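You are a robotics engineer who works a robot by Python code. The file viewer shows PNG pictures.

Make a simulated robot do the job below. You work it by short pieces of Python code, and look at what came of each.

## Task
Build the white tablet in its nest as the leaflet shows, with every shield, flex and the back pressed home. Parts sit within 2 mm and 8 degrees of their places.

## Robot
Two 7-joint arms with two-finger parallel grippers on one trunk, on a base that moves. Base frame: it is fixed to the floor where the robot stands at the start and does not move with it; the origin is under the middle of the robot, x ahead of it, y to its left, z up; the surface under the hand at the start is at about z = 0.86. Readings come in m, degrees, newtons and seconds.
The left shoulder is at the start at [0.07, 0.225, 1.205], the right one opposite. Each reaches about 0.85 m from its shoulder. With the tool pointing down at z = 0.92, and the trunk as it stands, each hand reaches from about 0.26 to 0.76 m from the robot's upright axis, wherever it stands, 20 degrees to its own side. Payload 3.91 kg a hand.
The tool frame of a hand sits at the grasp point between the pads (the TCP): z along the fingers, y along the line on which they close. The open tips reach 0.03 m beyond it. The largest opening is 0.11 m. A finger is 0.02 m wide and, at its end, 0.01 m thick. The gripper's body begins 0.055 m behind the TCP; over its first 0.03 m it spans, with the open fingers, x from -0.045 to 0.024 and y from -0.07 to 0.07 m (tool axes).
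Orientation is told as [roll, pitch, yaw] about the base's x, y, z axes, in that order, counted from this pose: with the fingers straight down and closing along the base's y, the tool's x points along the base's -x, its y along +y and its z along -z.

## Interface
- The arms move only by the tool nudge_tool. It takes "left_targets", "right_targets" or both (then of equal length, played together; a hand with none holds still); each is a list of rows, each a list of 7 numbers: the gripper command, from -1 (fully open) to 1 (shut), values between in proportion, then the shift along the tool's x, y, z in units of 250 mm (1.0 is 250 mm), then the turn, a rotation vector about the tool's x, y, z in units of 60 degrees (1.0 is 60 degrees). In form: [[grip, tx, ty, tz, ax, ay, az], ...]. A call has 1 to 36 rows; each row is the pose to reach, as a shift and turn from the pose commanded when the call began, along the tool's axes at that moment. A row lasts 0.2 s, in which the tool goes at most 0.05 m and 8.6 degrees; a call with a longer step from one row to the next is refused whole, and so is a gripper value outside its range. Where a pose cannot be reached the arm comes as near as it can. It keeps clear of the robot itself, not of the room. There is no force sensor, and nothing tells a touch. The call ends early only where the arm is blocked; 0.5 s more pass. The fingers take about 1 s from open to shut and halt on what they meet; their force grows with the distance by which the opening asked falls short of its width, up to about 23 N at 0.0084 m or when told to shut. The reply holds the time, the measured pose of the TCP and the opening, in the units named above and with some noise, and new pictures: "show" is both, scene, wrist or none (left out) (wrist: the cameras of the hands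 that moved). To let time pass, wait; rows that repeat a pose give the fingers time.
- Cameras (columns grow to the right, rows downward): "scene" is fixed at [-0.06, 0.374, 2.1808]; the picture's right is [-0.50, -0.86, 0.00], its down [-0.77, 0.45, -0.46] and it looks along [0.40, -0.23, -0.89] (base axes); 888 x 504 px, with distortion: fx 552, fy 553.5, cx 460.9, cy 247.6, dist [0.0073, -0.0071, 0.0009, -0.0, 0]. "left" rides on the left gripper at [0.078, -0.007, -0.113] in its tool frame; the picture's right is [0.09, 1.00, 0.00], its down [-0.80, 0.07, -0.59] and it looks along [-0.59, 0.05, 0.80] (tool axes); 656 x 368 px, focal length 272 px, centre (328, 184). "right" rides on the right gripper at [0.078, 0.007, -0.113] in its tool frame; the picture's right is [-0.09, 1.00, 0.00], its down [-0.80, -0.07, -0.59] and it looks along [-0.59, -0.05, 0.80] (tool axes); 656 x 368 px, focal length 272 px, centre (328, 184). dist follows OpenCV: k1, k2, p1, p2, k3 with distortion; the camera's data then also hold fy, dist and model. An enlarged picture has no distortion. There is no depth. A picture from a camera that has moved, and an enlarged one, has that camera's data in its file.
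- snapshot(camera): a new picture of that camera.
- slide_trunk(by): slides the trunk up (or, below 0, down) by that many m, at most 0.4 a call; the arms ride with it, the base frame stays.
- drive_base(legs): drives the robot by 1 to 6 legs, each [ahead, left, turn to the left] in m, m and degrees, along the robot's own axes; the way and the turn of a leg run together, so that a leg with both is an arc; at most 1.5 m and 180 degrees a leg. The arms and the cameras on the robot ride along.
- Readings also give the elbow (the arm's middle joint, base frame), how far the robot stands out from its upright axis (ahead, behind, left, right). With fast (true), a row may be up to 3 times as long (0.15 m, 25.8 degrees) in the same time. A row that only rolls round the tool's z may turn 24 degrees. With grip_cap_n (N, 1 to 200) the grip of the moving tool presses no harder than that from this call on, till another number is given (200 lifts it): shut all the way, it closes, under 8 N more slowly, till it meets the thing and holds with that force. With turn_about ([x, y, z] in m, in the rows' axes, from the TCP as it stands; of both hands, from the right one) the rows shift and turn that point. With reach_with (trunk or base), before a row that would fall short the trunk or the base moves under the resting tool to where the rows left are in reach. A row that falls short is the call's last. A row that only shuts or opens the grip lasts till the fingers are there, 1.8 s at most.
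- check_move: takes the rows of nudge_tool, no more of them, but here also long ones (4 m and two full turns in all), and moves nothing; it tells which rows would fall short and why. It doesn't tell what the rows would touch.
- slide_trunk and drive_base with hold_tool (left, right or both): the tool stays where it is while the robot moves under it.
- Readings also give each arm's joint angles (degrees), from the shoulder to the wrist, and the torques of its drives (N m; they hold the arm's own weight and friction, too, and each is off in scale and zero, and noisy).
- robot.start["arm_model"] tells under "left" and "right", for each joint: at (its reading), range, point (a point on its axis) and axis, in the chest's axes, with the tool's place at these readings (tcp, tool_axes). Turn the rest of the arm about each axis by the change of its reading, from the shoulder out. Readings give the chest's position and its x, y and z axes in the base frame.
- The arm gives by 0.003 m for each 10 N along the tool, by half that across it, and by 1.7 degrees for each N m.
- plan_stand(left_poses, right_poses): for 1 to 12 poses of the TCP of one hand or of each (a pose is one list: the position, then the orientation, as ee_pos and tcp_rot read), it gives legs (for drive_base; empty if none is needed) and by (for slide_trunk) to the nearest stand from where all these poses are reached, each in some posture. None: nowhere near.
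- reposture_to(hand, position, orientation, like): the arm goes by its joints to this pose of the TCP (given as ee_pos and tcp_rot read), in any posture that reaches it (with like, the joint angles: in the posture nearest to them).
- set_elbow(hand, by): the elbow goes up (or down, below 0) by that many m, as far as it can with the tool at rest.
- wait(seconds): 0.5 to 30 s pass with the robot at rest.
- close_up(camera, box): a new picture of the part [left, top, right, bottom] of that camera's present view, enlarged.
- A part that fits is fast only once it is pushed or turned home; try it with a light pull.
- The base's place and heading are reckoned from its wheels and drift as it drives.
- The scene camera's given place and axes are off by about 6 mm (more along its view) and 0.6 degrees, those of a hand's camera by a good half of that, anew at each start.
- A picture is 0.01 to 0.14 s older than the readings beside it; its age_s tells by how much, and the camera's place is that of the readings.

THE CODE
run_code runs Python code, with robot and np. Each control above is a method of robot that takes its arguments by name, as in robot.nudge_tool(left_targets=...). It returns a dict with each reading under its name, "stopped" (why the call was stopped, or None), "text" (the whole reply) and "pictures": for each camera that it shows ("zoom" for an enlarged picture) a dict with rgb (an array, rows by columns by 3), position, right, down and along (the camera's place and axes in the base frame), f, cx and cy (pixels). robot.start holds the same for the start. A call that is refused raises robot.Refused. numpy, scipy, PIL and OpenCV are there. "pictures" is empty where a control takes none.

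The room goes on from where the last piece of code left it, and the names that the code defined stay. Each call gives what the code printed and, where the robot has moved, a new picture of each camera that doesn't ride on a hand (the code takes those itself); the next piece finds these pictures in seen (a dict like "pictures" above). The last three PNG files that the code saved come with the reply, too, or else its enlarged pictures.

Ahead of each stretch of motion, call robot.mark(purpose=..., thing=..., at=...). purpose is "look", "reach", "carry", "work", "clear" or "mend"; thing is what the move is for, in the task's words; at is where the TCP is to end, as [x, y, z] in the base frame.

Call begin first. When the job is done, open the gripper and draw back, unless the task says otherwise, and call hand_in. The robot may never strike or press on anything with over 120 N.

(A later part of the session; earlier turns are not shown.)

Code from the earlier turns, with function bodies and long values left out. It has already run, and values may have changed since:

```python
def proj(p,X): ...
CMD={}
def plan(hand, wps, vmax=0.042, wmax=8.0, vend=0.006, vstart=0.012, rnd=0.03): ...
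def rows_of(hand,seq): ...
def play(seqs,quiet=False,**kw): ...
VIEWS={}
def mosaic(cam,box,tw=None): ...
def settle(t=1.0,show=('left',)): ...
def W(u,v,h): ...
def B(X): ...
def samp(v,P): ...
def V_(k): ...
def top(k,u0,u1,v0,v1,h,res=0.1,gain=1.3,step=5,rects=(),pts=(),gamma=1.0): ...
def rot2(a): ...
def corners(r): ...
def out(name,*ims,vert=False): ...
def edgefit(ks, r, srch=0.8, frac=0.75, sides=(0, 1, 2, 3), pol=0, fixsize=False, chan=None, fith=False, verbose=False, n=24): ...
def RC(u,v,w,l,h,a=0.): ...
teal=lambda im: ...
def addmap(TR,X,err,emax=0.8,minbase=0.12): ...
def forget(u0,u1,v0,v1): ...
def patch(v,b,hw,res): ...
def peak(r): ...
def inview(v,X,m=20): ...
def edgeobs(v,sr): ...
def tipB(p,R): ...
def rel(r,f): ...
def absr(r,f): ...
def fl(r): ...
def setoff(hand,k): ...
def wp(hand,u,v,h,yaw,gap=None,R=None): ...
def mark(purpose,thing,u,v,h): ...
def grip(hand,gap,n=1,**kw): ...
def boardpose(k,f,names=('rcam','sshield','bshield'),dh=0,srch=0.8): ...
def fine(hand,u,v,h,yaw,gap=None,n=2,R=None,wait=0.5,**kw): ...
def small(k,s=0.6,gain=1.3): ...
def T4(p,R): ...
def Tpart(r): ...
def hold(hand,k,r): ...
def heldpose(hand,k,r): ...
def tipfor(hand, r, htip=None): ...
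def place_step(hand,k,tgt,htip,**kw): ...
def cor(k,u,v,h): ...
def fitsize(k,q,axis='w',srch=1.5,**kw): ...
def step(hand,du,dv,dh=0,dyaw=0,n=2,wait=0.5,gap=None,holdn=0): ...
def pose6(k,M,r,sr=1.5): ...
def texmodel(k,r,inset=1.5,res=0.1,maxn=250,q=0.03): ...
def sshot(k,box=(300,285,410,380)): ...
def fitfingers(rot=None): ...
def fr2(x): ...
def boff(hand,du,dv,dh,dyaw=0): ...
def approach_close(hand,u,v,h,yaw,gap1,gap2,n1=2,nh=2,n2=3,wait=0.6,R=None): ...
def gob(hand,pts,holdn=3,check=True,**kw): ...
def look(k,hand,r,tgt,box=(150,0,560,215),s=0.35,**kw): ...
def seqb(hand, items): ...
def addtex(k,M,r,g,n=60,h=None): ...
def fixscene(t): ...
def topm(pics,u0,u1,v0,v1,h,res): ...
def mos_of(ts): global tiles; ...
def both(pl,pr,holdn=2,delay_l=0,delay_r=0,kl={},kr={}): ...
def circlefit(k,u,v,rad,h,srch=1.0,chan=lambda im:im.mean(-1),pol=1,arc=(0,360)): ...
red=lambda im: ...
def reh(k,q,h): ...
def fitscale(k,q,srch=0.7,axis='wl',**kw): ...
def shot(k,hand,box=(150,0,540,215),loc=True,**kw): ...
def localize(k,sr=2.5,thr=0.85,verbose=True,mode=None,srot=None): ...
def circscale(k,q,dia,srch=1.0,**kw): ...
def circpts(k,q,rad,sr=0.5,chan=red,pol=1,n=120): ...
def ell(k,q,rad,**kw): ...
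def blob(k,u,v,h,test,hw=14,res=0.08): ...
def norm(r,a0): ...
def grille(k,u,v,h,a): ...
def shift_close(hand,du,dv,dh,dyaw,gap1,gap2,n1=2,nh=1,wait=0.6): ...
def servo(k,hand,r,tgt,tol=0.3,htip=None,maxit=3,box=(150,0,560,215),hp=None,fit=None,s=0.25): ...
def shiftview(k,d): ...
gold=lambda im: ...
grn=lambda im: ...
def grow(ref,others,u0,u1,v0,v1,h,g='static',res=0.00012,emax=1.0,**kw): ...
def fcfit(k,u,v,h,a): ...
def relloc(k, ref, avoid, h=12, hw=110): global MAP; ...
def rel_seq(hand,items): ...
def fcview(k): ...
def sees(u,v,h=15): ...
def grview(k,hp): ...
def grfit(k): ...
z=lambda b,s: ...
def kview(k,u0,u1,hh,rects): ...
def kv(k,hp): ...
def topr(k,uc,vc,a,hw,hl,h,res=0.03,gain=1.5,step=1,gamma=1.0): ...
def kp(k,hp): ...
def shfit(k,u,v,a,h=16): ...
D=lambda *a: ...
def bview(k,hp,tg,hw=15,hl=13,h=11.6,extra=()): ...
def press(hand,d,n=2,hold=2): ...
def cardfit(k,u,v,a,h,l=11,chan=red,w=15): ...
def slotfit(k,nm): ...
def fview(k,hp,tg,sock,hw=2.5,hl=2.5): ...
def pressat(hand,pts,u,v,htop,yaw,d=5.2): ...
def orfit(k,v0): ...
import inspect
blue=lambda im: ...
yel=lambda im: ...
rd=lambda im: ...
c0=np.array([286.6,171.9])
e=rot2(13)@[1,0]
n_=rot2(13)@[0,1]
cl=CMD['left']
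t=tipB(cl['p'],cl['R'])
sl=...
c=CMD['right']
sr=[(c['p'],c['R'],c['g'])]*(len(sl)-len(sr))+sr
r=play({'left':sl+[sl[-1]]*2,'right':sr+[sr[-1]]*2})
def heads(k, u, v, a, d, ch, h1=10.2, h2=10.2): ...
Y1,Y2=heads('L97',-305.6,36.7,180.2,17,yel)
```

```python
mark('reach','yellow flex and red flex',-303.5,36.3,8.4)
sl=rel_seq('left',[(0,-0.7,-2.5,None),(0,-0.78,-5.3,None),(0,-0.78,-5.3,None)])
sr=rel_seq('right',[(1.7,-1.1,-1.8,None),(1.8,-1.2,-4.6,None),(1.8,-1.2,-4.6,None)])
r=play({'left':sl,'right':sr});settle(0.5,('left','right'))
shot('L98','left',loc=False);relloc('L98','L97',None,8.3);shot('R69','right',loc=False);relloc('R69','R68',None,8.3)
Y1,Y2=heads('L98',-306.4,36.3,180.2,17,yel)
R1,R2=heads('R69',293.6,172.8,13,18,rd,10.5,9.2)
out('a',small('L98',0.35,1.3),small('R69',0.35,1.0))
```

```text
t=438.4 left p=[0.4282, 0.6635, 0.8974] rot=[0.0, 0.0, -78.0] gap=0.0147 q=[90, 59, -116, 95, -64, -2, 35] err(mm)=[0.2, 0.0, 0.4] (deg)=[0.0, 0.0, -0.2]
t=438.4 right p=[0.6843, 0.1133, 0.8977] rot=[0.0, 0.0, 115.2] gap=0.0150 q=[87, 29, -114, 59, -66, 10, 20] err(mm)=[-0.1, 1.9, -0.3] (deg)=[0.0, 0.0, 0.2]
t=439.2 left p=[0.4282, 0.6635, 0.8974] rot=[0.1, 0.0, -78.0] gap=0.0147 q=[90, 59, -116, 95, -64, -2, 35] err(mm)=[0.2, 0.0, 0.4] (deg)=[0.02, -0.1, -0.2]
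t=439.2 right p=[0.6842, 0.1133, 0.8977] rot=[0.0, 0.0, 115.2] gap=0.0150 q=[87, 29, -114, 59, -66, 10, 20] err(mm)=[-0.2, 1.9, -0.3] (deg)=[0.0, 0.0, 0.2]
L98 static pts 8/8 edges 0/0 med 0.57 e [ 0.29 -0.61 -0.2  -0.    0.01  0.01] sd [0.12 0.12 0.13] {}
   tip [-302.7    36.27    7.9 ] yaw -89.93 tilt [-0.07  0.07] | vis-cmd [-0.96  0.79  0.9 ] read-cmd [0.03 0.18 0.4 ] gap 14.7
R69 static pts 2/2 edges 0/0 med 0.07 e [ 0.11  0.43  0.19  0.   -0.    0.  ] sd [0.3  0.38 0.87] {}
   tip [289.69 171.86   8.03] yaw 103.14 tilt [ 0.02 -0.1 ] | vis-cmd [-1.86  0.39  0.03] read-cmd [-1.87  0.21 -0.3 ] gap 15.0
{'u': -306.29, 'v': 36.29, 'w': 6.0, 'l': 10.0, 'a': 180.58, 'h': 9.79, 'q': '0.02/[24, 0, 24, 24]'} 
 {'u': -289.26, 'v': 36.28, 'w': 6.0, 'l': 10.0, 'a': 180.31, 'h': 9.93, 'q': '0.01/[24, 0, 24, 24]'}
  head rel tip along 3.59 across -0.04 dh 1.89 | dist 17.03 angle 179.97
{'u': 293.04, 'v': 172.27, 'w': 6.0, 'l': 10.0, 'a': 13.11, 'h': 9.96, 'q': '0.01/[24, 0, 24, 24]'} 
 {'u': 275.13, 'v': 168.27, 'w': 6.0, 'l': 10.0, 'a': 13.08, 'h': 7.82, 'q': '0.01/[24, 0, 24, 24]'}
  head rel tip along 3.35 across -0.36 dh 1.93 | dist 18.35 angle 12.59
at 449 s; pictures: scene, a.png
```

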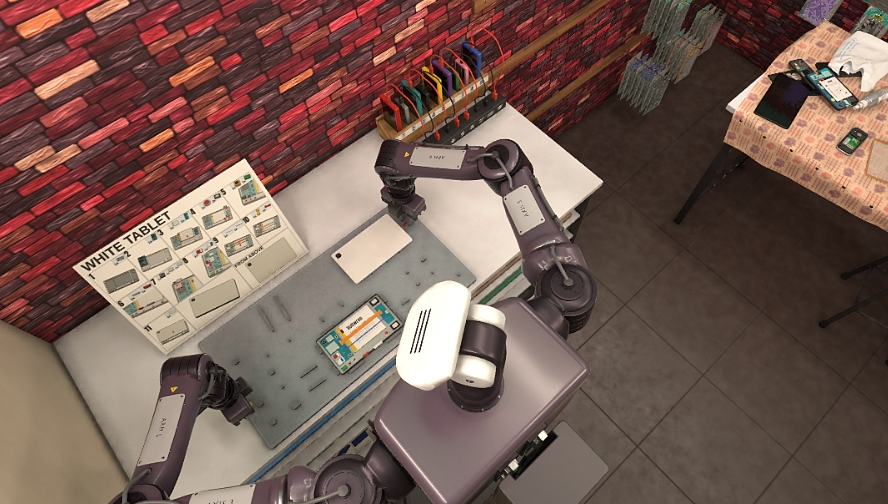

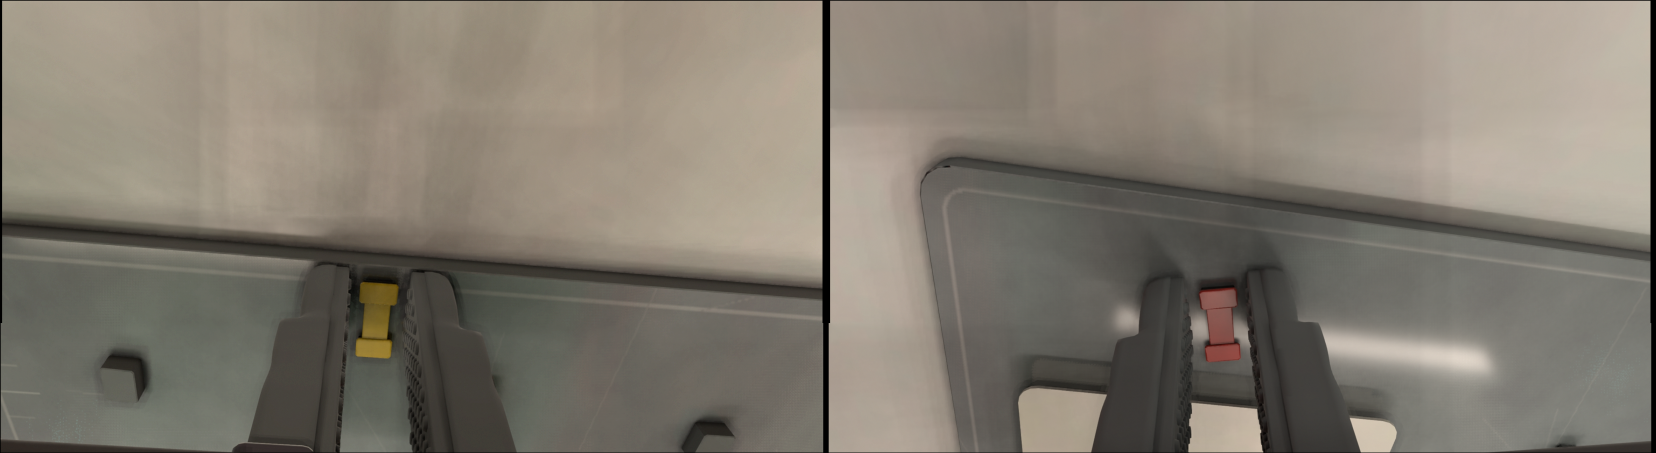

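```python
r=play({'left':rel_seq('left',[(0,0,0,8.8)]),'right':rel_seq('right',[(0,0,0,8.8)])},quiet=True);settle(0.6,('left','right'))
shot('L99','left',loc=False);relloc('L99','L98',None,8.3);shot('R70','right',loc=False);relloc('R70','R69',None,8.3)
out('a',small('L99',0.35,1.3),small('R70',0.35,1.0))
Y1,Y2=heads('L99',-306.3,36.3,180.2,17,yel)
R1,R2=heads('R70',293.0,172.5,13,18,rd,10.2,8.8)
out('b',top('L99',-316,-282,26,47,10.0,0.04,rects=[Y1,Y2],step=2),topr('R70',285,170.6,13,16,10,10,res=0.04,gain=1.3))
```

```text
t=451.0 left p=[0.4278, 0.6638, 0.8974] rot=[0.0, 0.0, -78.0] gap=0.0097 q=[90, 59, -116, 95, -64, -2, 35] err(mm)=[-0.2, 0.3, 0.4] (deg)=[0.0, 0.0, -0.2]
t=451.0 right p=[0.6844, 0.1128, 0.8976] rot=[0.1, 0.0, 115.2] gap=0.0098 q=[87, 29, -114, 59, -66, 10, 20] err(mm)=[0.0, 1.4, -0.4] (deg)=[-0.04, 0.09, 0.2]
L99 static pts 8/8 edges 0/0 med 0.12 e [ 0.3  -0.59 -0.14 -0.   -0.   -0.  ] sd [0.11 0.1  0.11] {}
   tip [-303.07   35.95    7.9 ] yaw -89.92 tilt [-0.13  0.03] | vis-cmd [-1.36  0.49  0.9 ] read-cmd [-0.35 -0.15  0.4 ] gap 9.7
R70 static pts 3/3 edges 0/0 med 0.09 e [ 0.15  0.41  0.2   0.   -0.    0.  ] sd [0.29 0.37 0.87] {}
   tip [290.1  171.85   8.02] yaw 103.15 tilt [ 0.09 -0.1 ] | vis-cmd [-1.46  0.41  0.02] read-cmd [-1.34  0.31 -0.4 ] gap 9.8
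{'u': -303.35, 'v': 36.3, 'w': 6.0, 'l': 9.99, 'a': 179.7, 'h': 5.13, 'q': '0.03/[24, 0, 14, 22]'} 
 {'u': -271.18, 'v': 37.1, 'w': 5.99, 'l': 10.0, 'a': 180.35, 'h': -14.57, 'q': '0.01/[17, 0, 20, 3]'}
  head rel tip along 0.28 across -0.36 dh -2.77 | dist 32.18 angle 181.42
{'u': 293.03, 'v': 172.53, 'w': 6.0, 'l': 10.0, 'a': 13.32, 'h': 10.2, 'q': '0.01/[24, 0, 24, 24]'} 
 {'u': 275.45, 'v': 168.61, 'w': 6.0, 'l': 10.0, 'a': 12.7, 'h': 8.66, 'q': '0.01/[24, 0, 23, 24]'}
  head rel tip along 3.01 across 0.00 dh 2.18 | dist 18.01 angle 12.57
at 451 s; pictures: scene, a.png, b.png
```

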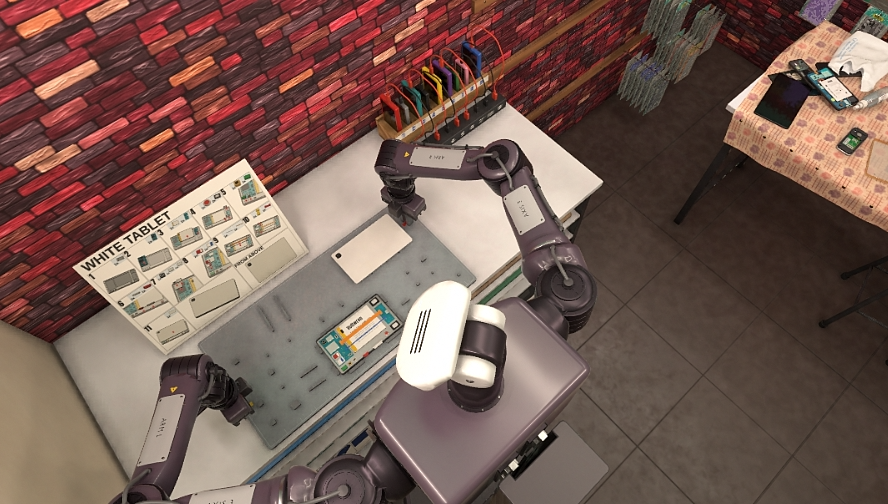

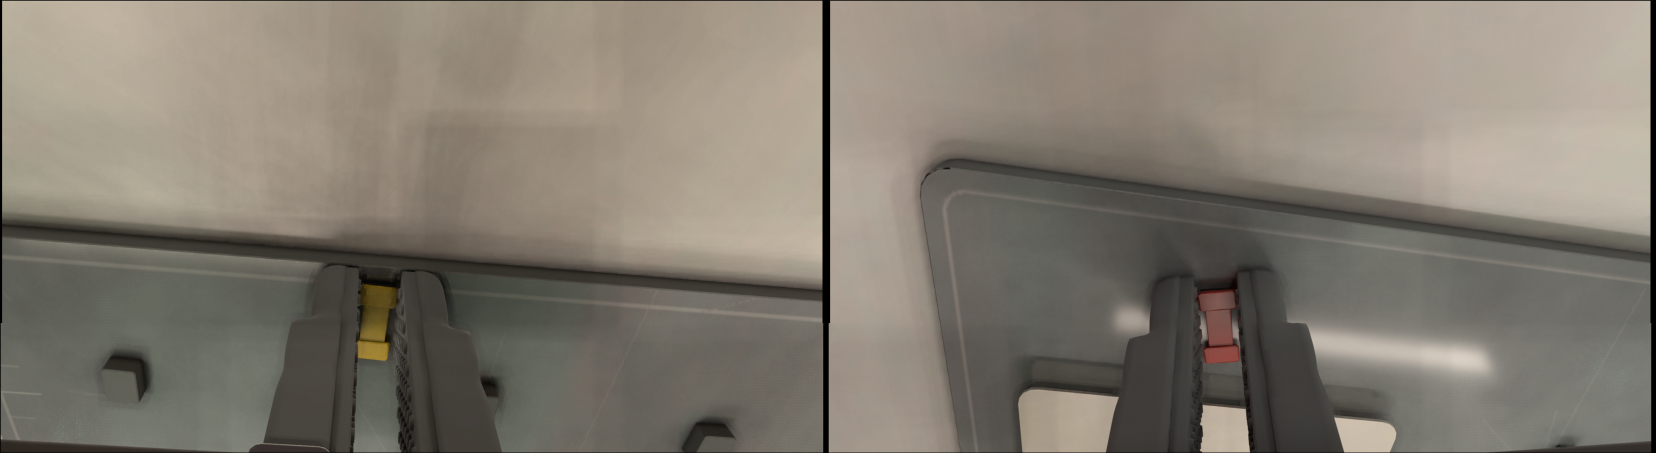

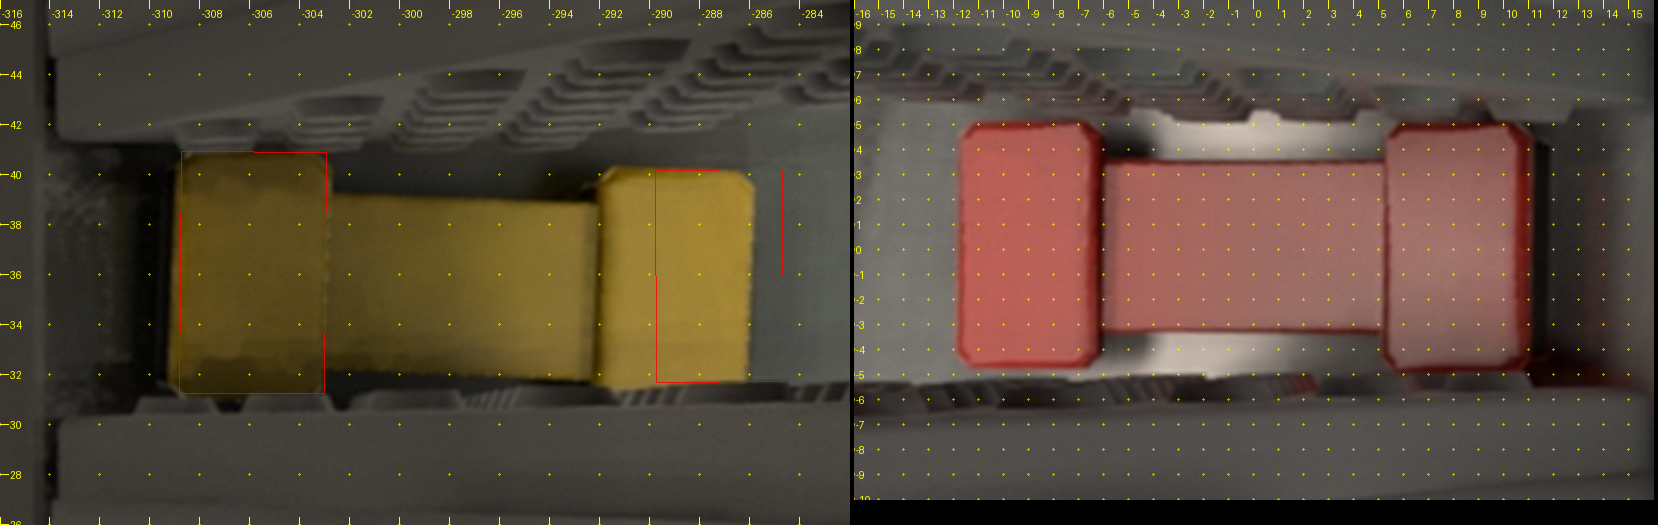

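```python
boff('left',-0.8,1.0,0.4);boff('right',0,0,0)
mark('carry','yellow flex',-48.4,-28.5,18)
tl=tipB(CMD['left']['p'],CMD['left']['R']);tr=tipB(CMD['right']['p'],CMD['right']['R'])
r=both([(tl[0]-0.8,tl[1]+1.0,42,270.2),(-62,-26,42,182),(-48.4,-28.5,28,181),(-48.4,-28.5,18,181)],
       [(tr[0],tr[1],45,103),(235,110,50,186),(175,45,48,270)],kl=dict(vstart=0.004,vend=0.003,rnd=0.018),kr=dict(vstart=0.004,rnd=0.02))
shot('L100','left');shot('R71','right',mode='static')
out('a',small('L100',0.35,1.3),small('R71',0.35,1.0))
out('b',top('L100',-62,-34,-50,-16,19.8,0.04,step=2))
```

```text
t=457.7 left p=[0.4182, 0.4017, 0.9059] rot=[0.0, 0.1, -166.7] gap=0.0097 q=[92, 26, -117, 108, -64, -6, -8] err(mm)=[1.0, 0.3, -1.7] (deg)=[0.02, -0.1, 0.3]
t=457.7 right p=[0.5345, 0.2005, 0.9396] rot=[-0.1, 0.0, -78.0] gap=0.0098 q=[106, 27, -129, 101, -57, 8, -108] err(mm)=[-1.9, 1.3, 1.6] (deg)=[-0.02, 0.1, -0.0]
L100 frame pts 96/98 edges 16/21 med 0.21 e [-1.33  0.11  0.26 -0.04 -0.01 -0.04] sd [0.1  0.06 0.09] {'board': [-0.02, -0.53], 'batt': [0.62, 0.15]}
   tip [-48.99 -29.35  16.73] yaw -178.80 tilt [-0.06  0.09] | vis-cmd [-1.35  0.11 -0.87] read-cmd [-0.07  0.99 -1.7 ] gap 9.7
R71 static pts 1/1 edges 0/0 med 0.09 e [-0.31 -0.26  0.17 -0.    0.    0.  ] sd [0.23 0.5  0.89] {}
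   tip [174.12  44.37  49.34] yaw -90.20 tilt [-0.18 -0.11] | vis-cmd [-0.94 -0.53  1.34] read-cmd [-1.69 -1.59  1.6 ] gap 9.8
at 458 s; pictures: scene, a.png, b.png
```

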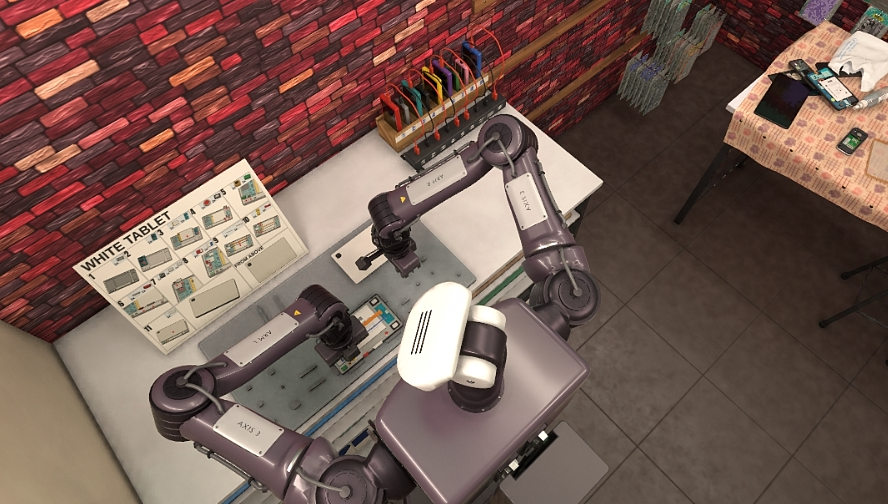

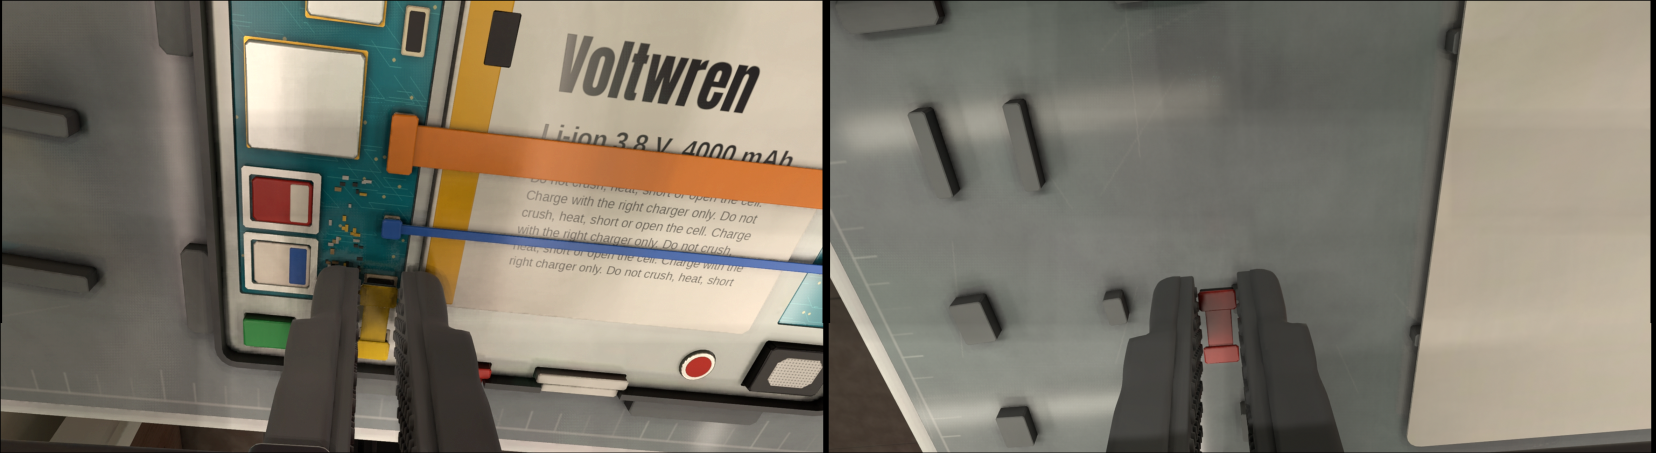

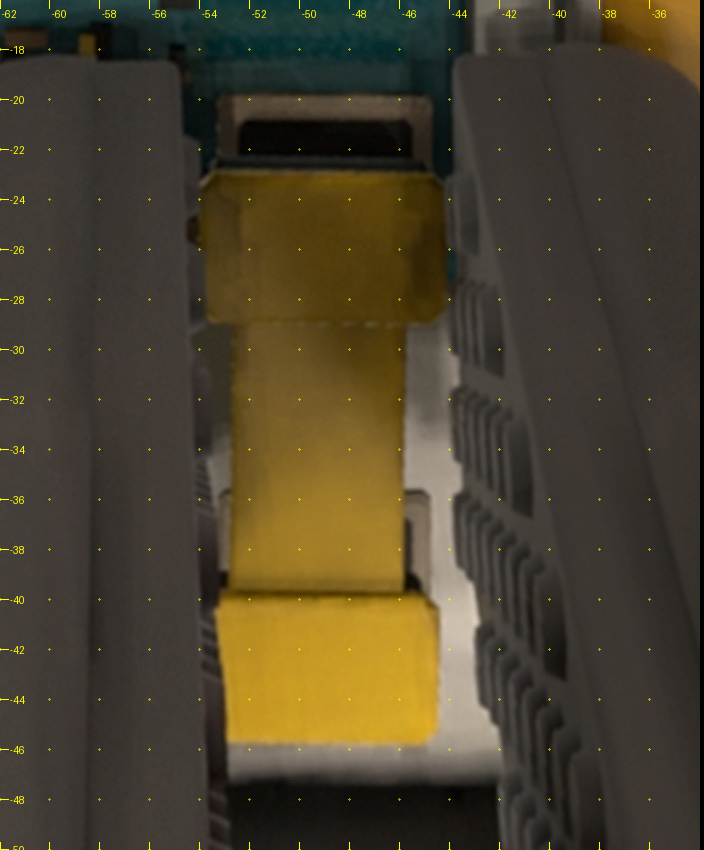

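```python
def yfit(k,u,v,h,a=0):
    # strip sides give u and angle, the outer head ends give v (h: head top)
    s=edgefit(k,RC(u,v,7,10,h-0.6,a),srch=1.2,sides=(1,3),chan=yel,pol=1)
    e=edgefit(k,RC(s['u'],v,6,23,h,s['a']),srch=1.5,sides=(0,2),chan=yel,pol=1)
    print(s,'\n',e);return s,e
t=tipB(*VIEWS['L100']['tcp'])
s,e=yfit('L100',-49.3,-35,t[2]+1.9)
S1_=edgefit('L100',RC(-48.42,-25.6,9,5,12.4,0),srch=0.8,sides=(2,),pol=1,fixsize=True);print(S1_)
S1b=edgefit('L100',RC(-48.42,-23.9,9,1.4,12.4,0),srch=0.8,sides=(1,3),pol=1);print(S1b)
out('a',top('L100',-58,-38,-50,-18,12.4,0.035,step=2,rects=[RC(-48.42,-25.43,9,5,12.4),RC(-48.55,-42.4,9,5,12.4)],gain=1.8))
# orange head: height check against the unpressed picture
for k in ('L94','L100'):
    print(k,edgefit(k,RC(-47.2,11.4,6,13,15.8,0),srch=0.8,chan=yel,pol=1),edgefit(k,RC(-47.2,-8.6,5,5,15.0,0),srch=0.8,chan=lambda im:im[...,2]-im[...,1],pol=1,sides=(0,2,3)))
```

```text
{'u': -49.19, 'v': -35.0, 'w': 6.97, 'l': 10.0, 'a': -0.4, 'h': 18.03, 'q': '0.00/[0, 24, 0, 24]'} 
 {'u': -49.19, 'v': -34.99, 'w': 6.0, 'l': 23.0, 'a': -0.43, 'h': 18.63, 'q': '0.01/[24, 0, 24, 0]'}
{'u': -48.42, 'v': -25.8, 'w': 9.0, 'l': 5.0, 'a': -0.17, 'h': 12.4, 'q': '0.00/[0, 0, 24, 0]'}
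{'u': -48.24, 'v': -23.89, 'w': 8.36, 'l': 1.4, 'a': 3.46, 'h': 12.4, 'q': '0.02/[0, 22, 0, 24]'}
L94 {'u': -47.2, 'v': 11.45, 'w': 5.92, 'l': 12.99, 'a': 0.04, 'h': 15.8, 'q': '0.00/[24, 24, 24, 24]'} {'u': -47.44, 'v': -9.06, 'w': 5.03, 'l': 4.99, 'a': 0.25, 'h': 15.0, 'q': '0.00/[24, 0, 24, 24]'}
L100 {'u': -47.52, 'v': 11.05, 'w': 5.96, 'l': 12.97, 'a': 0.33, 'h': 15.8, 'q': '0.00/[24, 24, 24, 24]'} {'u': -47.47, 'v': -9.32, 'w': 5.03, 'l': 5.07, 'a': 0.92, 'h': 15.0, 'q': '0.02/[24, 0, 24, 24]'}
at 458 s; pictures: a.png
```

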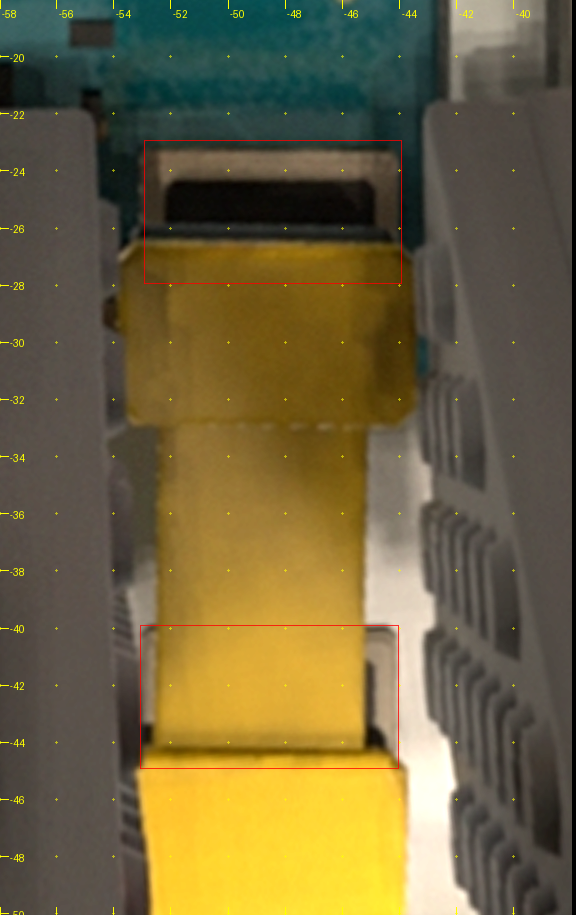

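```python
bl=lambda im:im[...,2]-im[...,1]
for k in ('L91','L92','L94','L96','L100'):
    print(k,'cam',B(VIEWS[k]['position']).round(0))
    for nm,r_,kw in (('cRed',RC(-47.3,33.4,5,9,12.4,0),dict(pol=1)),('cYel',RC(-48.35,-25.6,9,5,12.4,0),dict(pol=1)),
                     ('coaxhead',RC(-47.4,-9,5,5,15,0),dict(chan=bl,pol=1)),('coaxstrip',RC(-20,-8.8,40,2.4,14.6,0),dict(chan=blue,pol=1,sides=(0,2))),
                     ('orhead',RC(-47.4,11.2,6,13,15.6,0),dict(chan=yel,pol=1)),('orstrip',RC(-10,11.3,30,9,15,0),dict(chan=yel,pol=1,sides=(0,2)))):
        try: f=edgefit(k,r_,srch=0.9,**kw);print('   ',nm,[f[x] for x in 'uvwla'],f['q'])
        except Exception as e_: print('   ',nm,'-')
out('a',top('L100',-58,-30,-15,40,12.4,0.06,step=2,gain=1.5),top('L94',-58,-30,-15,40,12.4,0.06,step=2,gain=1.5),top('L96',-58,-30,-15,40,12.4,0.06,step=2,gain=1.5))
```

```text
L91 cam [-61.   3. 153.]
    cRed [-47.26, 33.34, 5.05, 9.05, -0.29] 0.00/[24, 24, 24, 24]
    cYel [-48.56, -25.65, 9.01, 5.03, -0.2] 0.01/[24, 24, 24, 19]
    coaxhead [-47.46, -9.03, 4.98, 4.99, 0.5] 0.01/[24, 24, 24, 24]
    coaxstrip [-20.0, -9.01, 40.0, 2.34, 0.0] 0.01/[24, 0, 24, 0]
    orhead [-47.2, 10.81, 5.92, 12.54, 0.45] 0.02/[4, 23, 22, 24]
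    orstrip [-10.0, 10.25, 30.0, 9.32, 0.07] 0.03/[0, 0, 12, 0]
L92 cam [-61.   7. 153.]
    cRed [-47.26, 33.33, 5.05, 9.05, -0.32] 0.00/[24, 24, 24, 24]
    cYel [-48.65, -25.65, 9.16, 5.03, -0.15] 0.01/[24, 24, 24, 17]
    coaxhead [-47.46, -9.05, 4.97, 5.0, 0.66] 0.01/[24, 24, 24, 24]
    coaxstrip [-20.0, -9.02, 40.0, 2.34, 0.0] 0.01/[24, 0, 24, 0]
    orhead [-47.2, 10.59, 5.93, 13.02, 0.26] 0.00/[24, 23, 24, 24]
    orstrip [-10.0, 10.62, 30.0, 8.92, 0.07] 0.01/[24, 0, 24, 0]
L94 cam [-61.   8. 153.]
    cRed [-47.25, 33.33, 5.03, 9.04, -0.37] 0.00/[24, 24, 24, 24]
    cYel [-48.61, -25.67, 9.04, 5.03, -0.16] 0.01/[24, 24, 24, 21]
    coaxhead [-47.47, -9.06, 4.97, 4.99, 0.33] 0.01/[24, 24, 24, 24]
    coaxstrip [-20.0, -9.04, 40.0, 2.36, -0.02] 0.01/[24, 0, 24, 0]
    orhead [-47.18, 11.45, 5.92, 13.01, 0.03] 0.00/[24, 24, 24, 24]
    orstrip [-10.0, 11.33, 30.0, 8.91, -0.15] 0.01/[24, 0, 24, 0]
L96 cam [-120.    6.  154.]
    cRed [-47.34, 33.56, 5.05, 9.01, -0.14] 0.01/[24, 24, 24, 24]
    cYel [-48.42, -25.43, 9.02, 5.03, -0.14] 0.01/[24, 24, 24, 24]
    coaxhead [-47.23, -8.8, 5.12, 4.98, 0.71] 0.02/[24, 24, 24, 24]
    coaxstrip [-20.0, -8.69, 40.0, 2.35, 0.16] 0.02/[24, 0, 18, 0]
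    orhead [-46.97, 11.51, 5.96, 12.94, 0.92] 0.05/[4, 1, 3, 3]
    orstrip [-10.01, 11.84, 30.0, 9.24, 0.6] 0.03/[3, 0, 1, 0]
L100 cam [-57.  43. 155.]
    cRed [-47.4, 33.17, 5.03, 9.02, -0.2] 0.00/[24, 24, 24, 24]
    cYel [-48.58, -25.85, 9.06, 5.11, 0.08] 0.02/[10, 21, 24, 14]
    coaxhead [-47.51, -9.32, 4.96, 5.07, 1.02] 0.02/[24, 23, 24, 24]
    coaxstrip [-20.0, -9.16, 40.0, 2.39, 0.18] 0.01/[24, 0, 24, 0]
    orhead [-47.5, 11.0, 5.97, 12.98, 0.31] 0.00/[24, 24, 24, 24]
    orstrip [-10.0, 11.05, 30.0, 8.94, 0.07] 0.00/[24, 0, 24, 0]
at 458 s; pictures: a.png
```

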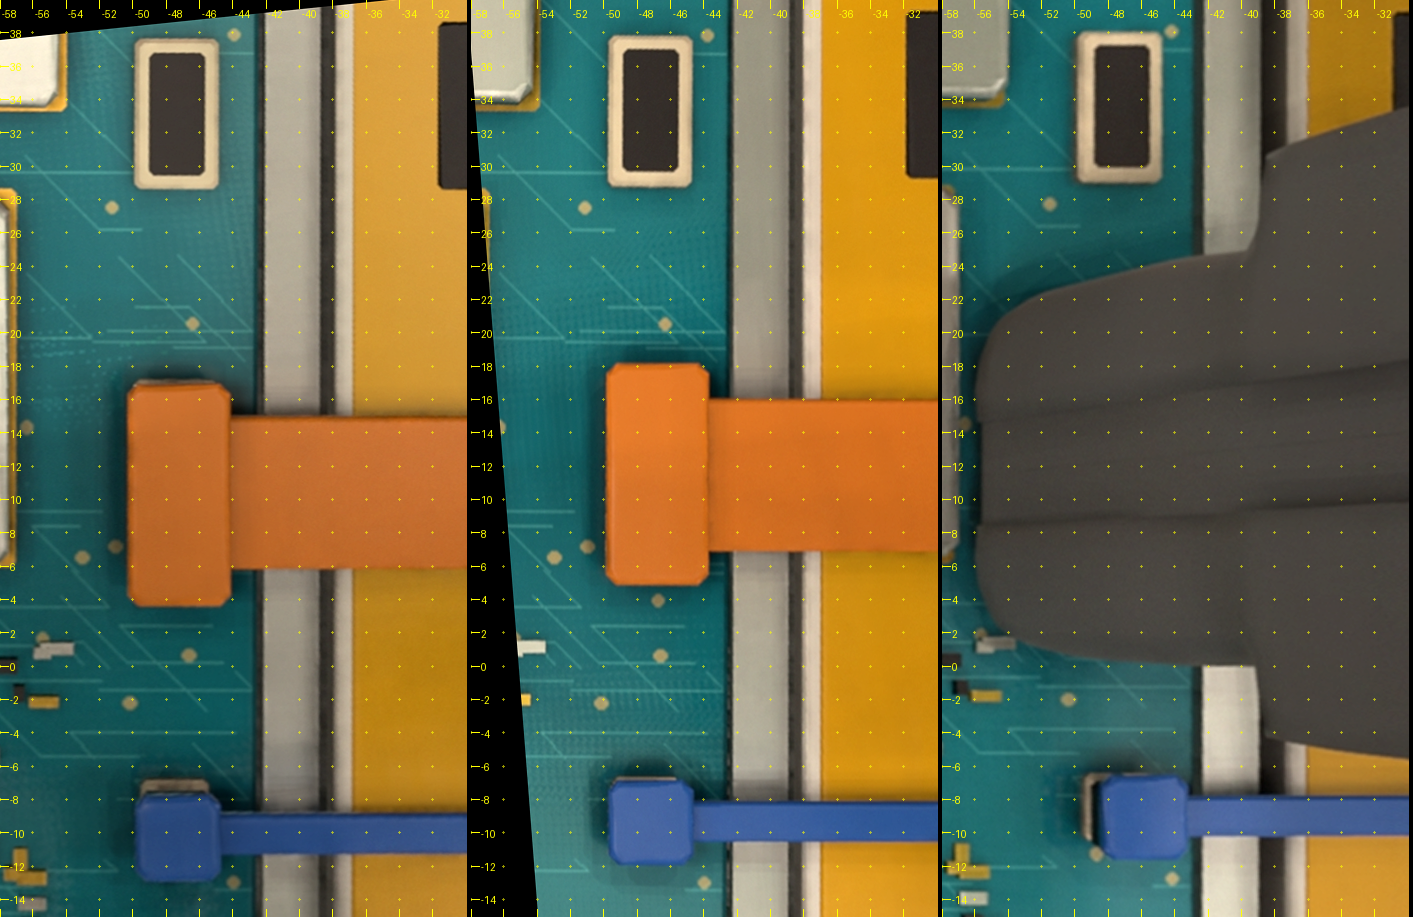

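```python
mark('carry','yellow flex',-48.3,-28.5,14)
step('left',0.7,0.85,-2.7,n=2,wait=0.5)
shot('L101','left');t=tipB(*VIEWS['L101']['tcp'])
s,e=yfit('L101',t[0]-0.2,t[1]-5.65,t[2]+1.9)
print(edgefit('L101',RC(-47.3,33.2,5,9,12.4,0),pol=1))
out('a',small('L101',0.3,1.3),top('L101',-58,-38,-50,-18,12.4,0.05,step=2,rects=[RC(-48.55,-25.8,9,5,12.4),RC(-48.55,-42.5,9,5,12.4)],gain=1.8))
```

```text
t=458.4 left p=[0.4191, 0.4027, 0.9048] rot=[0.0, 0.1, -166.7] gap=0.0097 q=[92, 25, -117, 108, -64, -6, -8] err(mm)=[0.9, 1.8, -0.1] (deg)=[0.02, -0.1, 0.3]
extra time 0.3
L101 frame pts 99/101 edges 18/22 med 0.23 e [-0.87 -0.39  0.48 -0.02 -0.02 -0.  ] sd [0.1  0.06 0.08] {'board': [-0.03, -0.53], 'batt': [0.61, 0.15]}
   tip [-48.58 -28.19  14.48] yaw -178.80 tilt [-0.04  0.08] | vis-cmd [-1.65  0.42 -0.42] read-cmd [-1.56  1.23  0.  ] gap 9.7
{'u': -48.79, 'v': -33.84, 'w': 6.99, 'l': 10.0, 'a': -0.9, 'h': 15.78, 'q': '0.02/[0, 24, 0, 24]'} 
 {'u': -48.79, 'v': -33.82, 'w': 6.0, 'l': 22.99, 'a': -0.32, 'h': 16.38, 'q': '0.02/[24, 0, 24, 0]'}
{'u': -47.42, 'v': 33.17, 'w': 5.03, 'l': 9.01, 'a': -0.18, 'h': 12.4, 'q': '0.00/[24, 24, 24, 24]'}
at 459 s; pictures: scene, a.png
```

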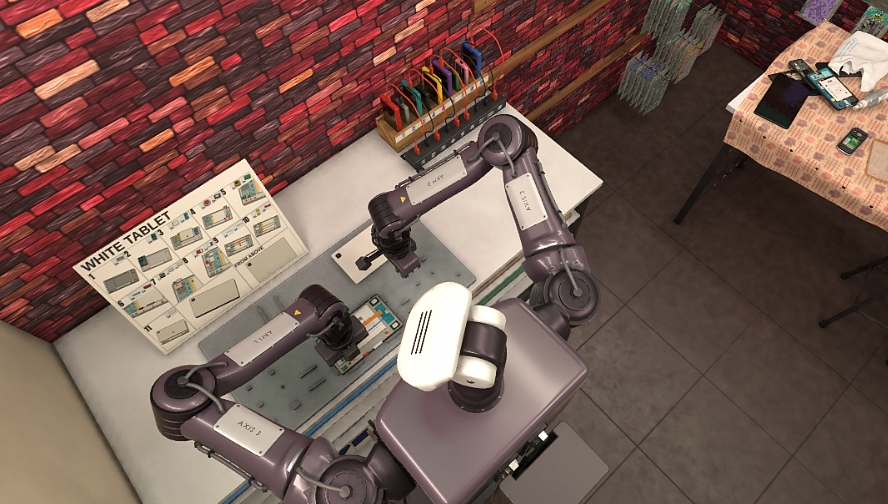

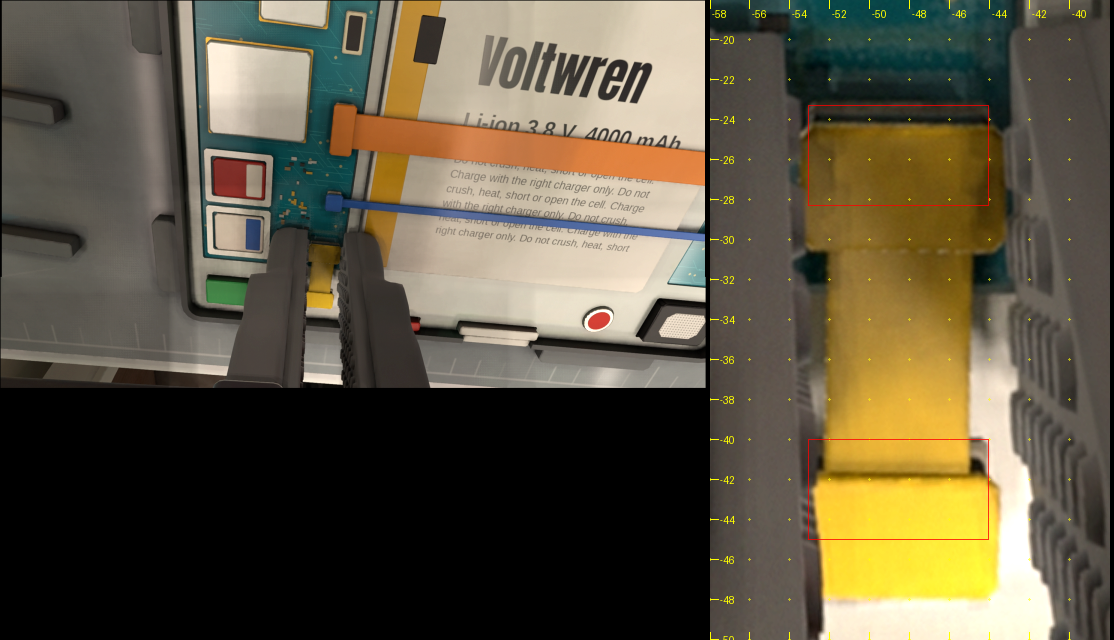

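```python
step('left',0.2,-0.15,-0.75,n=1,wait=0.5)
shot('L102','left');t=tipB(*VIEWS['L102']['tcp'])
s,e=yfit('L102',t[0]-0.2,t[1]-5.65,t[2]+1.9)
print(edgefit('L102',RC(-47.3,33.2,5,9,12.4,0),pol=1))
out('a',top('L102',-58,-38,-50,-18,12.4,0.06,step=2,rects=[RC(-48.55,-25.8,9,5,12.4),RC(-48.55,-42.5,9,5,12.4)],gain=1.8))
```

```text
t=459.6 left p=[0.4191, 0.4027, 0.9049] rot=[0.0, 0.1, -166.7] gap=0.0097 q=[92, 25, -117, 108, -64, -6, -8] err(mm)=[1.0, 2.0, 0.8] (deg)=[0.02, -0.1, 0.3]
extra time 0.3
L102 frame pts 100/102 edges 16/22 med 0.24 e [-0.89 -0.39  0.48 -0.02 -0.02 -0.  ] sd [0.1  0.06 0.08] {'board': [-0.04, -0.54], 'batt': [0.61, 0.14]}
   tip [-48.58 -28.2   14.48] yaw -178.80 tilt [-0.04  0.08] | vis-cmd [-1.85  0.56  0.33] read-cmd [-1.76  1.38  0.75] gap 9.7
{'u': -48.78, 'v': -33.85, 'w': 6.99, 'l': 10.0, 'a': -0.91, 'h': 15.78, 'q': '0.02/[0, 24, 0, 24]'} 
 {'u': -48.78, 'v': -33.83, 'w': 6.0, 'l': 22.98, 'a': -0.28, 'h': 16.38, 'q': '0.01/[24, 0, 24, 0]'}
{'u': -47.42, 'v': 33.15, 'w': 5.03, 'l': 9.01, 'a': -0.17, 'h': 12.4, 'q': '0.00/[24, 24, 24, 24]'}
at 460 s; pictures: scene, a.png
```

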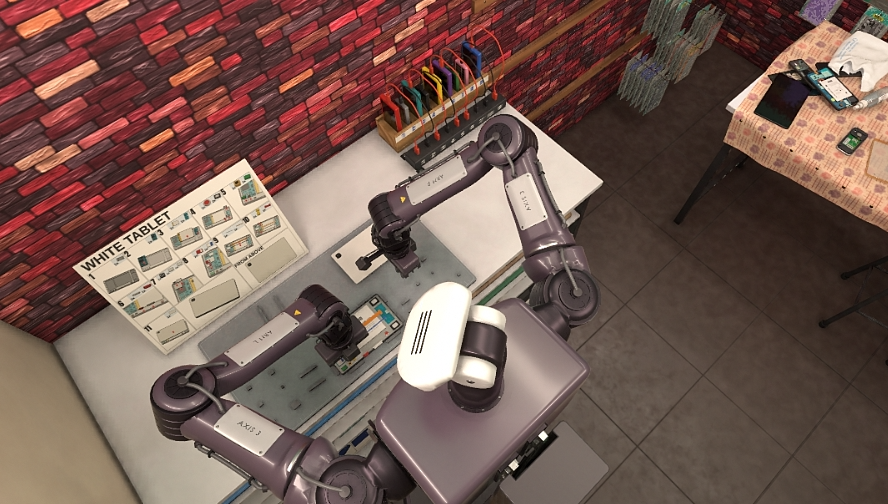

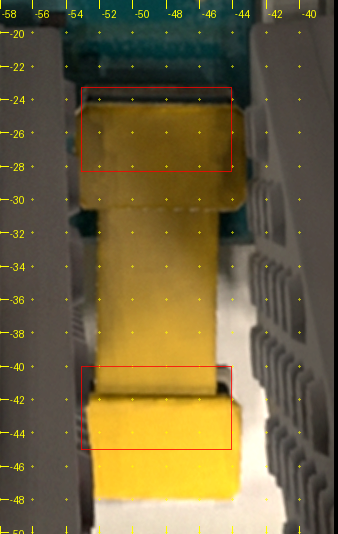

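```python
mark('clear','yellow flex',-48.5,-28.3,14.5)
grip('left',12.6);settle(0.5,())
shot('L103','left');t=tipB(*VIEWS['L103']['tcp'])
out('a',top('L103',-58,-38,-50,-18,12.4,0.05,step=2,rects=[RC(-48.55,-25.8,9,5,12.4),RC(-48.55,-42.5,9,5,12.4)],gain=1.8))
s,e=yfit('L103',-48.6,-34.1,14.3)
print(edgefit('L103',RC(-47.3,33.2,5,9,12.4,0),pol=1))
```

```text
t=461.3 left p=[0.4188, 0.4023, 0.9049] rot=[0.0, 0.0, -166.7] gap=0.0125 q=[92, 25, -117, 108, -64, -6, -8] err(mm)=[0.7, 1.6, 0.8] (deg)=[0.0, 0.0, 0.3]
L103 frame pts 95/98 edges 21/23 med 0.25 e [-0.93  0.26  0.36 -0.03 -0.02  0.03] sd [0.09 0.06 0.09] {'board': [0.05, -0.51], 'batt': [0.56, 0.18]}
   tip [-48.77 -28.54  14.39] yaw -178.77 tilt [-0.04 -0.01] | vis-cmd [-2.05  0.27  0.24] read-cmd [-1.31  1.08  0.75] gap 12.5
{'u': -48.7, 'v': -34.1, 'w': 7.03, 'l': 10.0, 'a': 0.09, 'h': 13.7, 'q': '0.02/[0, 24, 0, 24]'} 
 {'u': -48.7, 'v': -34.12, 'w': 6.0, 'l': 23.28, 'a': 0.24, 'h': 14.3, 'q': '0.01/[24, 0, 24, 0]'}
{'u': -47.29, 'v': 33.16, 'w': 5.03, 'l': 9.01, 'a': -0.22, 'h': 12.4, 'q': '0.00/[24, 24, 24, 24]'}
at 468 s; pictures: scene, a.png
```

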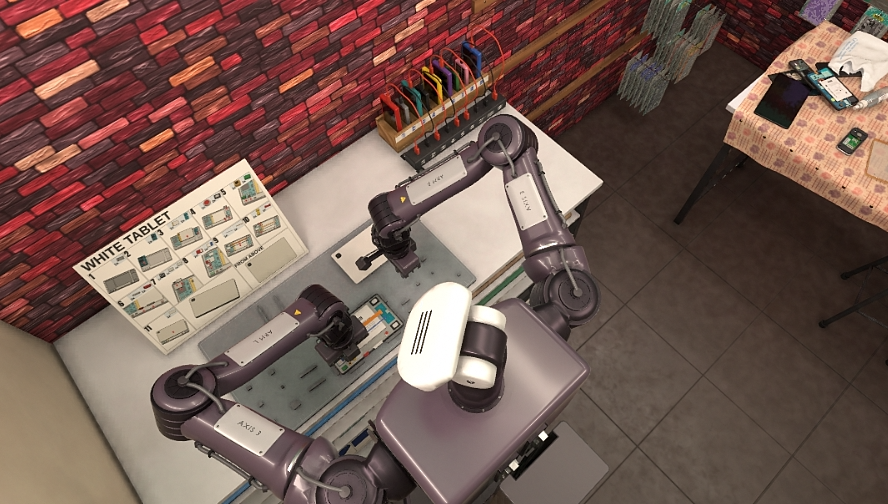

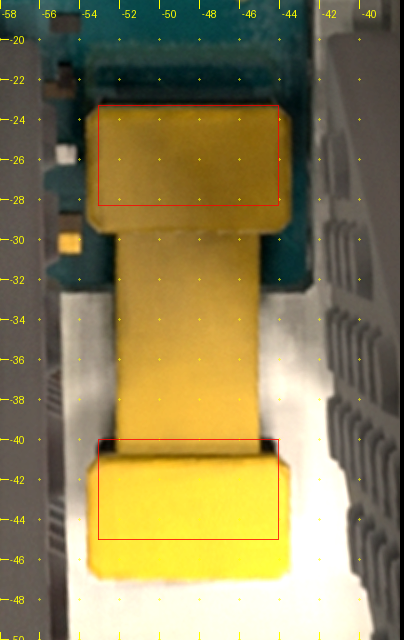

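```python
boff('left',-1.5,0.3,0)
mark('work','yellow flex',-48.5,-25.8,14)
r=pressat('left',[(-48.4,-28.5,18.5,181,12.6)],-48.5,-25.8,14.4,180.6)
print(r['left_joint torques'])
shot('L104','left')
print(edgefit('L104',RC(-47.3,33.2,5,9,12.4,0),pol=1))
print(edgefit('L104',RC(-47.4,11.2,6,13,15.6,0),srch=0.9,chan=yel,pol=1),edgefit('L104',RC(-10,11.3,30,9,15,0),srch=0.9,chan=yel,pol=1,sides=(0,2)),edgefit('L104',RC(-20,-8.8,40,2.4,14.6,0),srch=0.9,chan=blue,pol=1,sides=(0,2)))
sshot('S21',(315,293,402,375))
out('a',small('L104',0.3,1.3),top('S21',-75,-25,-58,-15,13,0.1,gain=1.4))
```

```text
t=469.5 left p=[0.4208, 0.4033, 0.9057] rot=[0.0, -0.1, -167.2] gap=0.0001 q=[92, 25, -117, 107, -64, -6, -10] err(mm)=[0.1, 1.8, 6.5] (deg)=[-0.02, 0.1, 0.2]
[16.49, -0.31, 3.82, -2.56, 0.49, -0.58, 0.04]
L104 frame pts 96/101 edges 15/21 med 0.24 e [-0.46  0.48  0.04  0.02  0.    0.04] sd [0.14 0.06 0.09] {'board': [0.1, -0.26], 'batt': [0.59, -0.24]}
   tip [-49.01 -26.51  15.19] yaw -179.27 tilt [ 0.01 -0.18] | vis-cmd [-2.02 -0.32  5.99] read-cmd [-1.69  0.46  6.5 ] gap 0.1
{'u': -47.29, 'v': 33.42, 'w': 5.04, 'l': 9.01, 'a': -0.15, 'h': 12.4, 'q': '0.00/[24, 24, 24, 24]'}
{'u': -47.41, 'v': 11.27, 'w': 5.95, 'l': 12.96, 'a': 0.37, 'h': 15.6, 'q': '0.01/[24, 23, 24, 24]'} {'u': -10.0, 'v': 11.33, 'w': 30.0, 'l': 8.95, 'a': 0.09, 'h': 15.0, 'q': '0.00/[24, 0, 24, 0]'} {'u': -20.0, 'v': -8.87, 'w': 40.0, 'l': 2.39, 'a': 0.2, 'h': 14.6, 'q': '0.01/[24, 0, 24, 0]'}
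at 479 s; pictures: scene, a.png
```

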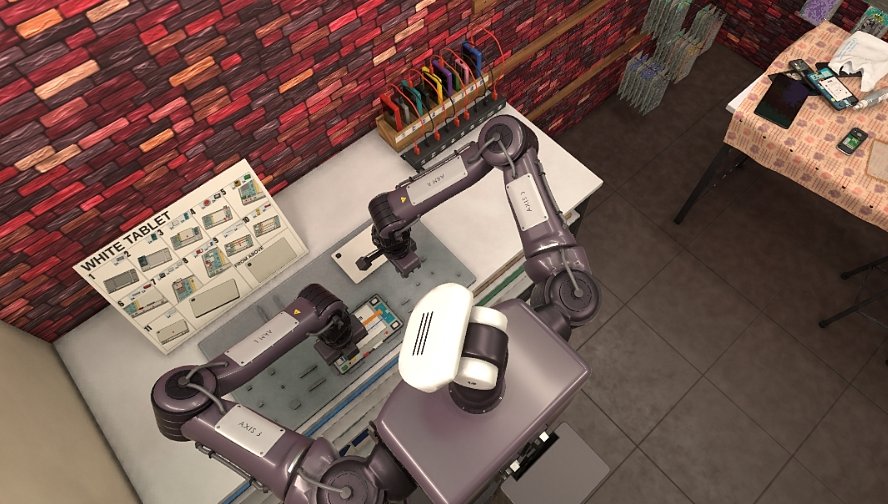

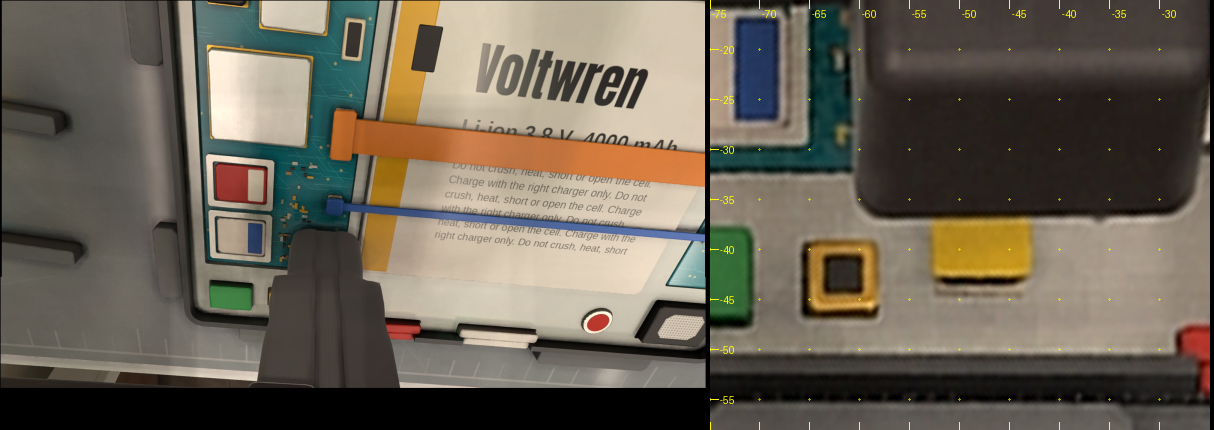

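```python
p=proj(VIEWS['S21'],W(-48.5,-42,13))[0];print(p,VIEWS['S21']['rgb'].shape)
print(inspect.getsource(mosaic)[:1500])
uv=proj(seen['scene'],W(-48.5,-42,13))[0];print(uv)
sshot('S22',(int(uv[0]-14),int(uv[1]-10),int(uv[0]+14),int(uv[1]+10)))
out('a',top('S22',-70,-36,-52,-30,12.4,0.04,gain=1.4,step=2),top('S15',-70,-36,-52,-30,12.4,0.04,gain=1.4,step=2))
```

```text
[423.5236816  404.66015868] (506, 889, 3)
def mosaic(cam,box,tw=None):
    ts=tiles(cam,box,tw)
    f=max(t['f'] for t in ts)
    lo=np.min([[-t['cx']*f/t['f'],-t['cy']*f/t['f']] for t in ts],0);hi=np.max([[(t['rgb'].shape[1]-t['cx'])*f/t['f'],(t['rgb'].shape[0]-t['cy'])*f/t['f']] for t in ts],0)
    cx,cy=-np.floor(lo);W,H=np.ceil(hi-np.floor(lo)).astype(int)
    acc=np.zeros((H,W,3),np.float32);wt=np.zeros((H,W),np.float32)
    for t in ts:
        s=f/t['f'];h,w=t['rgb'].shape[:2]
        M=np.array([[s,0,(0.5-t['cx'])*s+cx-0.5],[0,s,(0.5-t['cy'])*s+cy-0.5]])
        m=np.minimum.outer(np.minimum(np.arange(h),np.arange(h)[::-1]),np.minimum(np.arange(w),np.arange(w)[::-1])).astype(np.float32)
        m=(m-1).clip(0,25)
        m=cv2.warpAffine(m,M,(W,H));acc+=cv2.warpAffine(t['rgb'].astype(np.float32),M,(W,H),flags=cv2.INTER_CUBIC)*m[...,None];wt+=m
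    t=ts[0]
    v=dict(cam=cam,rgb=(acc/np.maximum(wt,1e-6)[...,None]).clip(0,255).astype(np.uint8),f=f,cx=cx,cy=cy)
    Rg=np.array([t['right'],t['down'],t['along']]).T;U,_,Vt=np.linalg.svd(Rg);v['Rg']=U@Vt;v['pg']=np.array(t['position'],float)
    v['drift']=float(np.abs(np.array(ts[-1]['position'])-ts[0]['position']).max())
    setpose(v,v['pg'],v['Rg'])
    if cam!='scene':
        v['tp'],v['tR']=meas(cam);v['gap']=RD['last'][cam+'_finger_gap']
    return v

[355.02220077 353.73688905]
at 482 s; pictures: a.png
```

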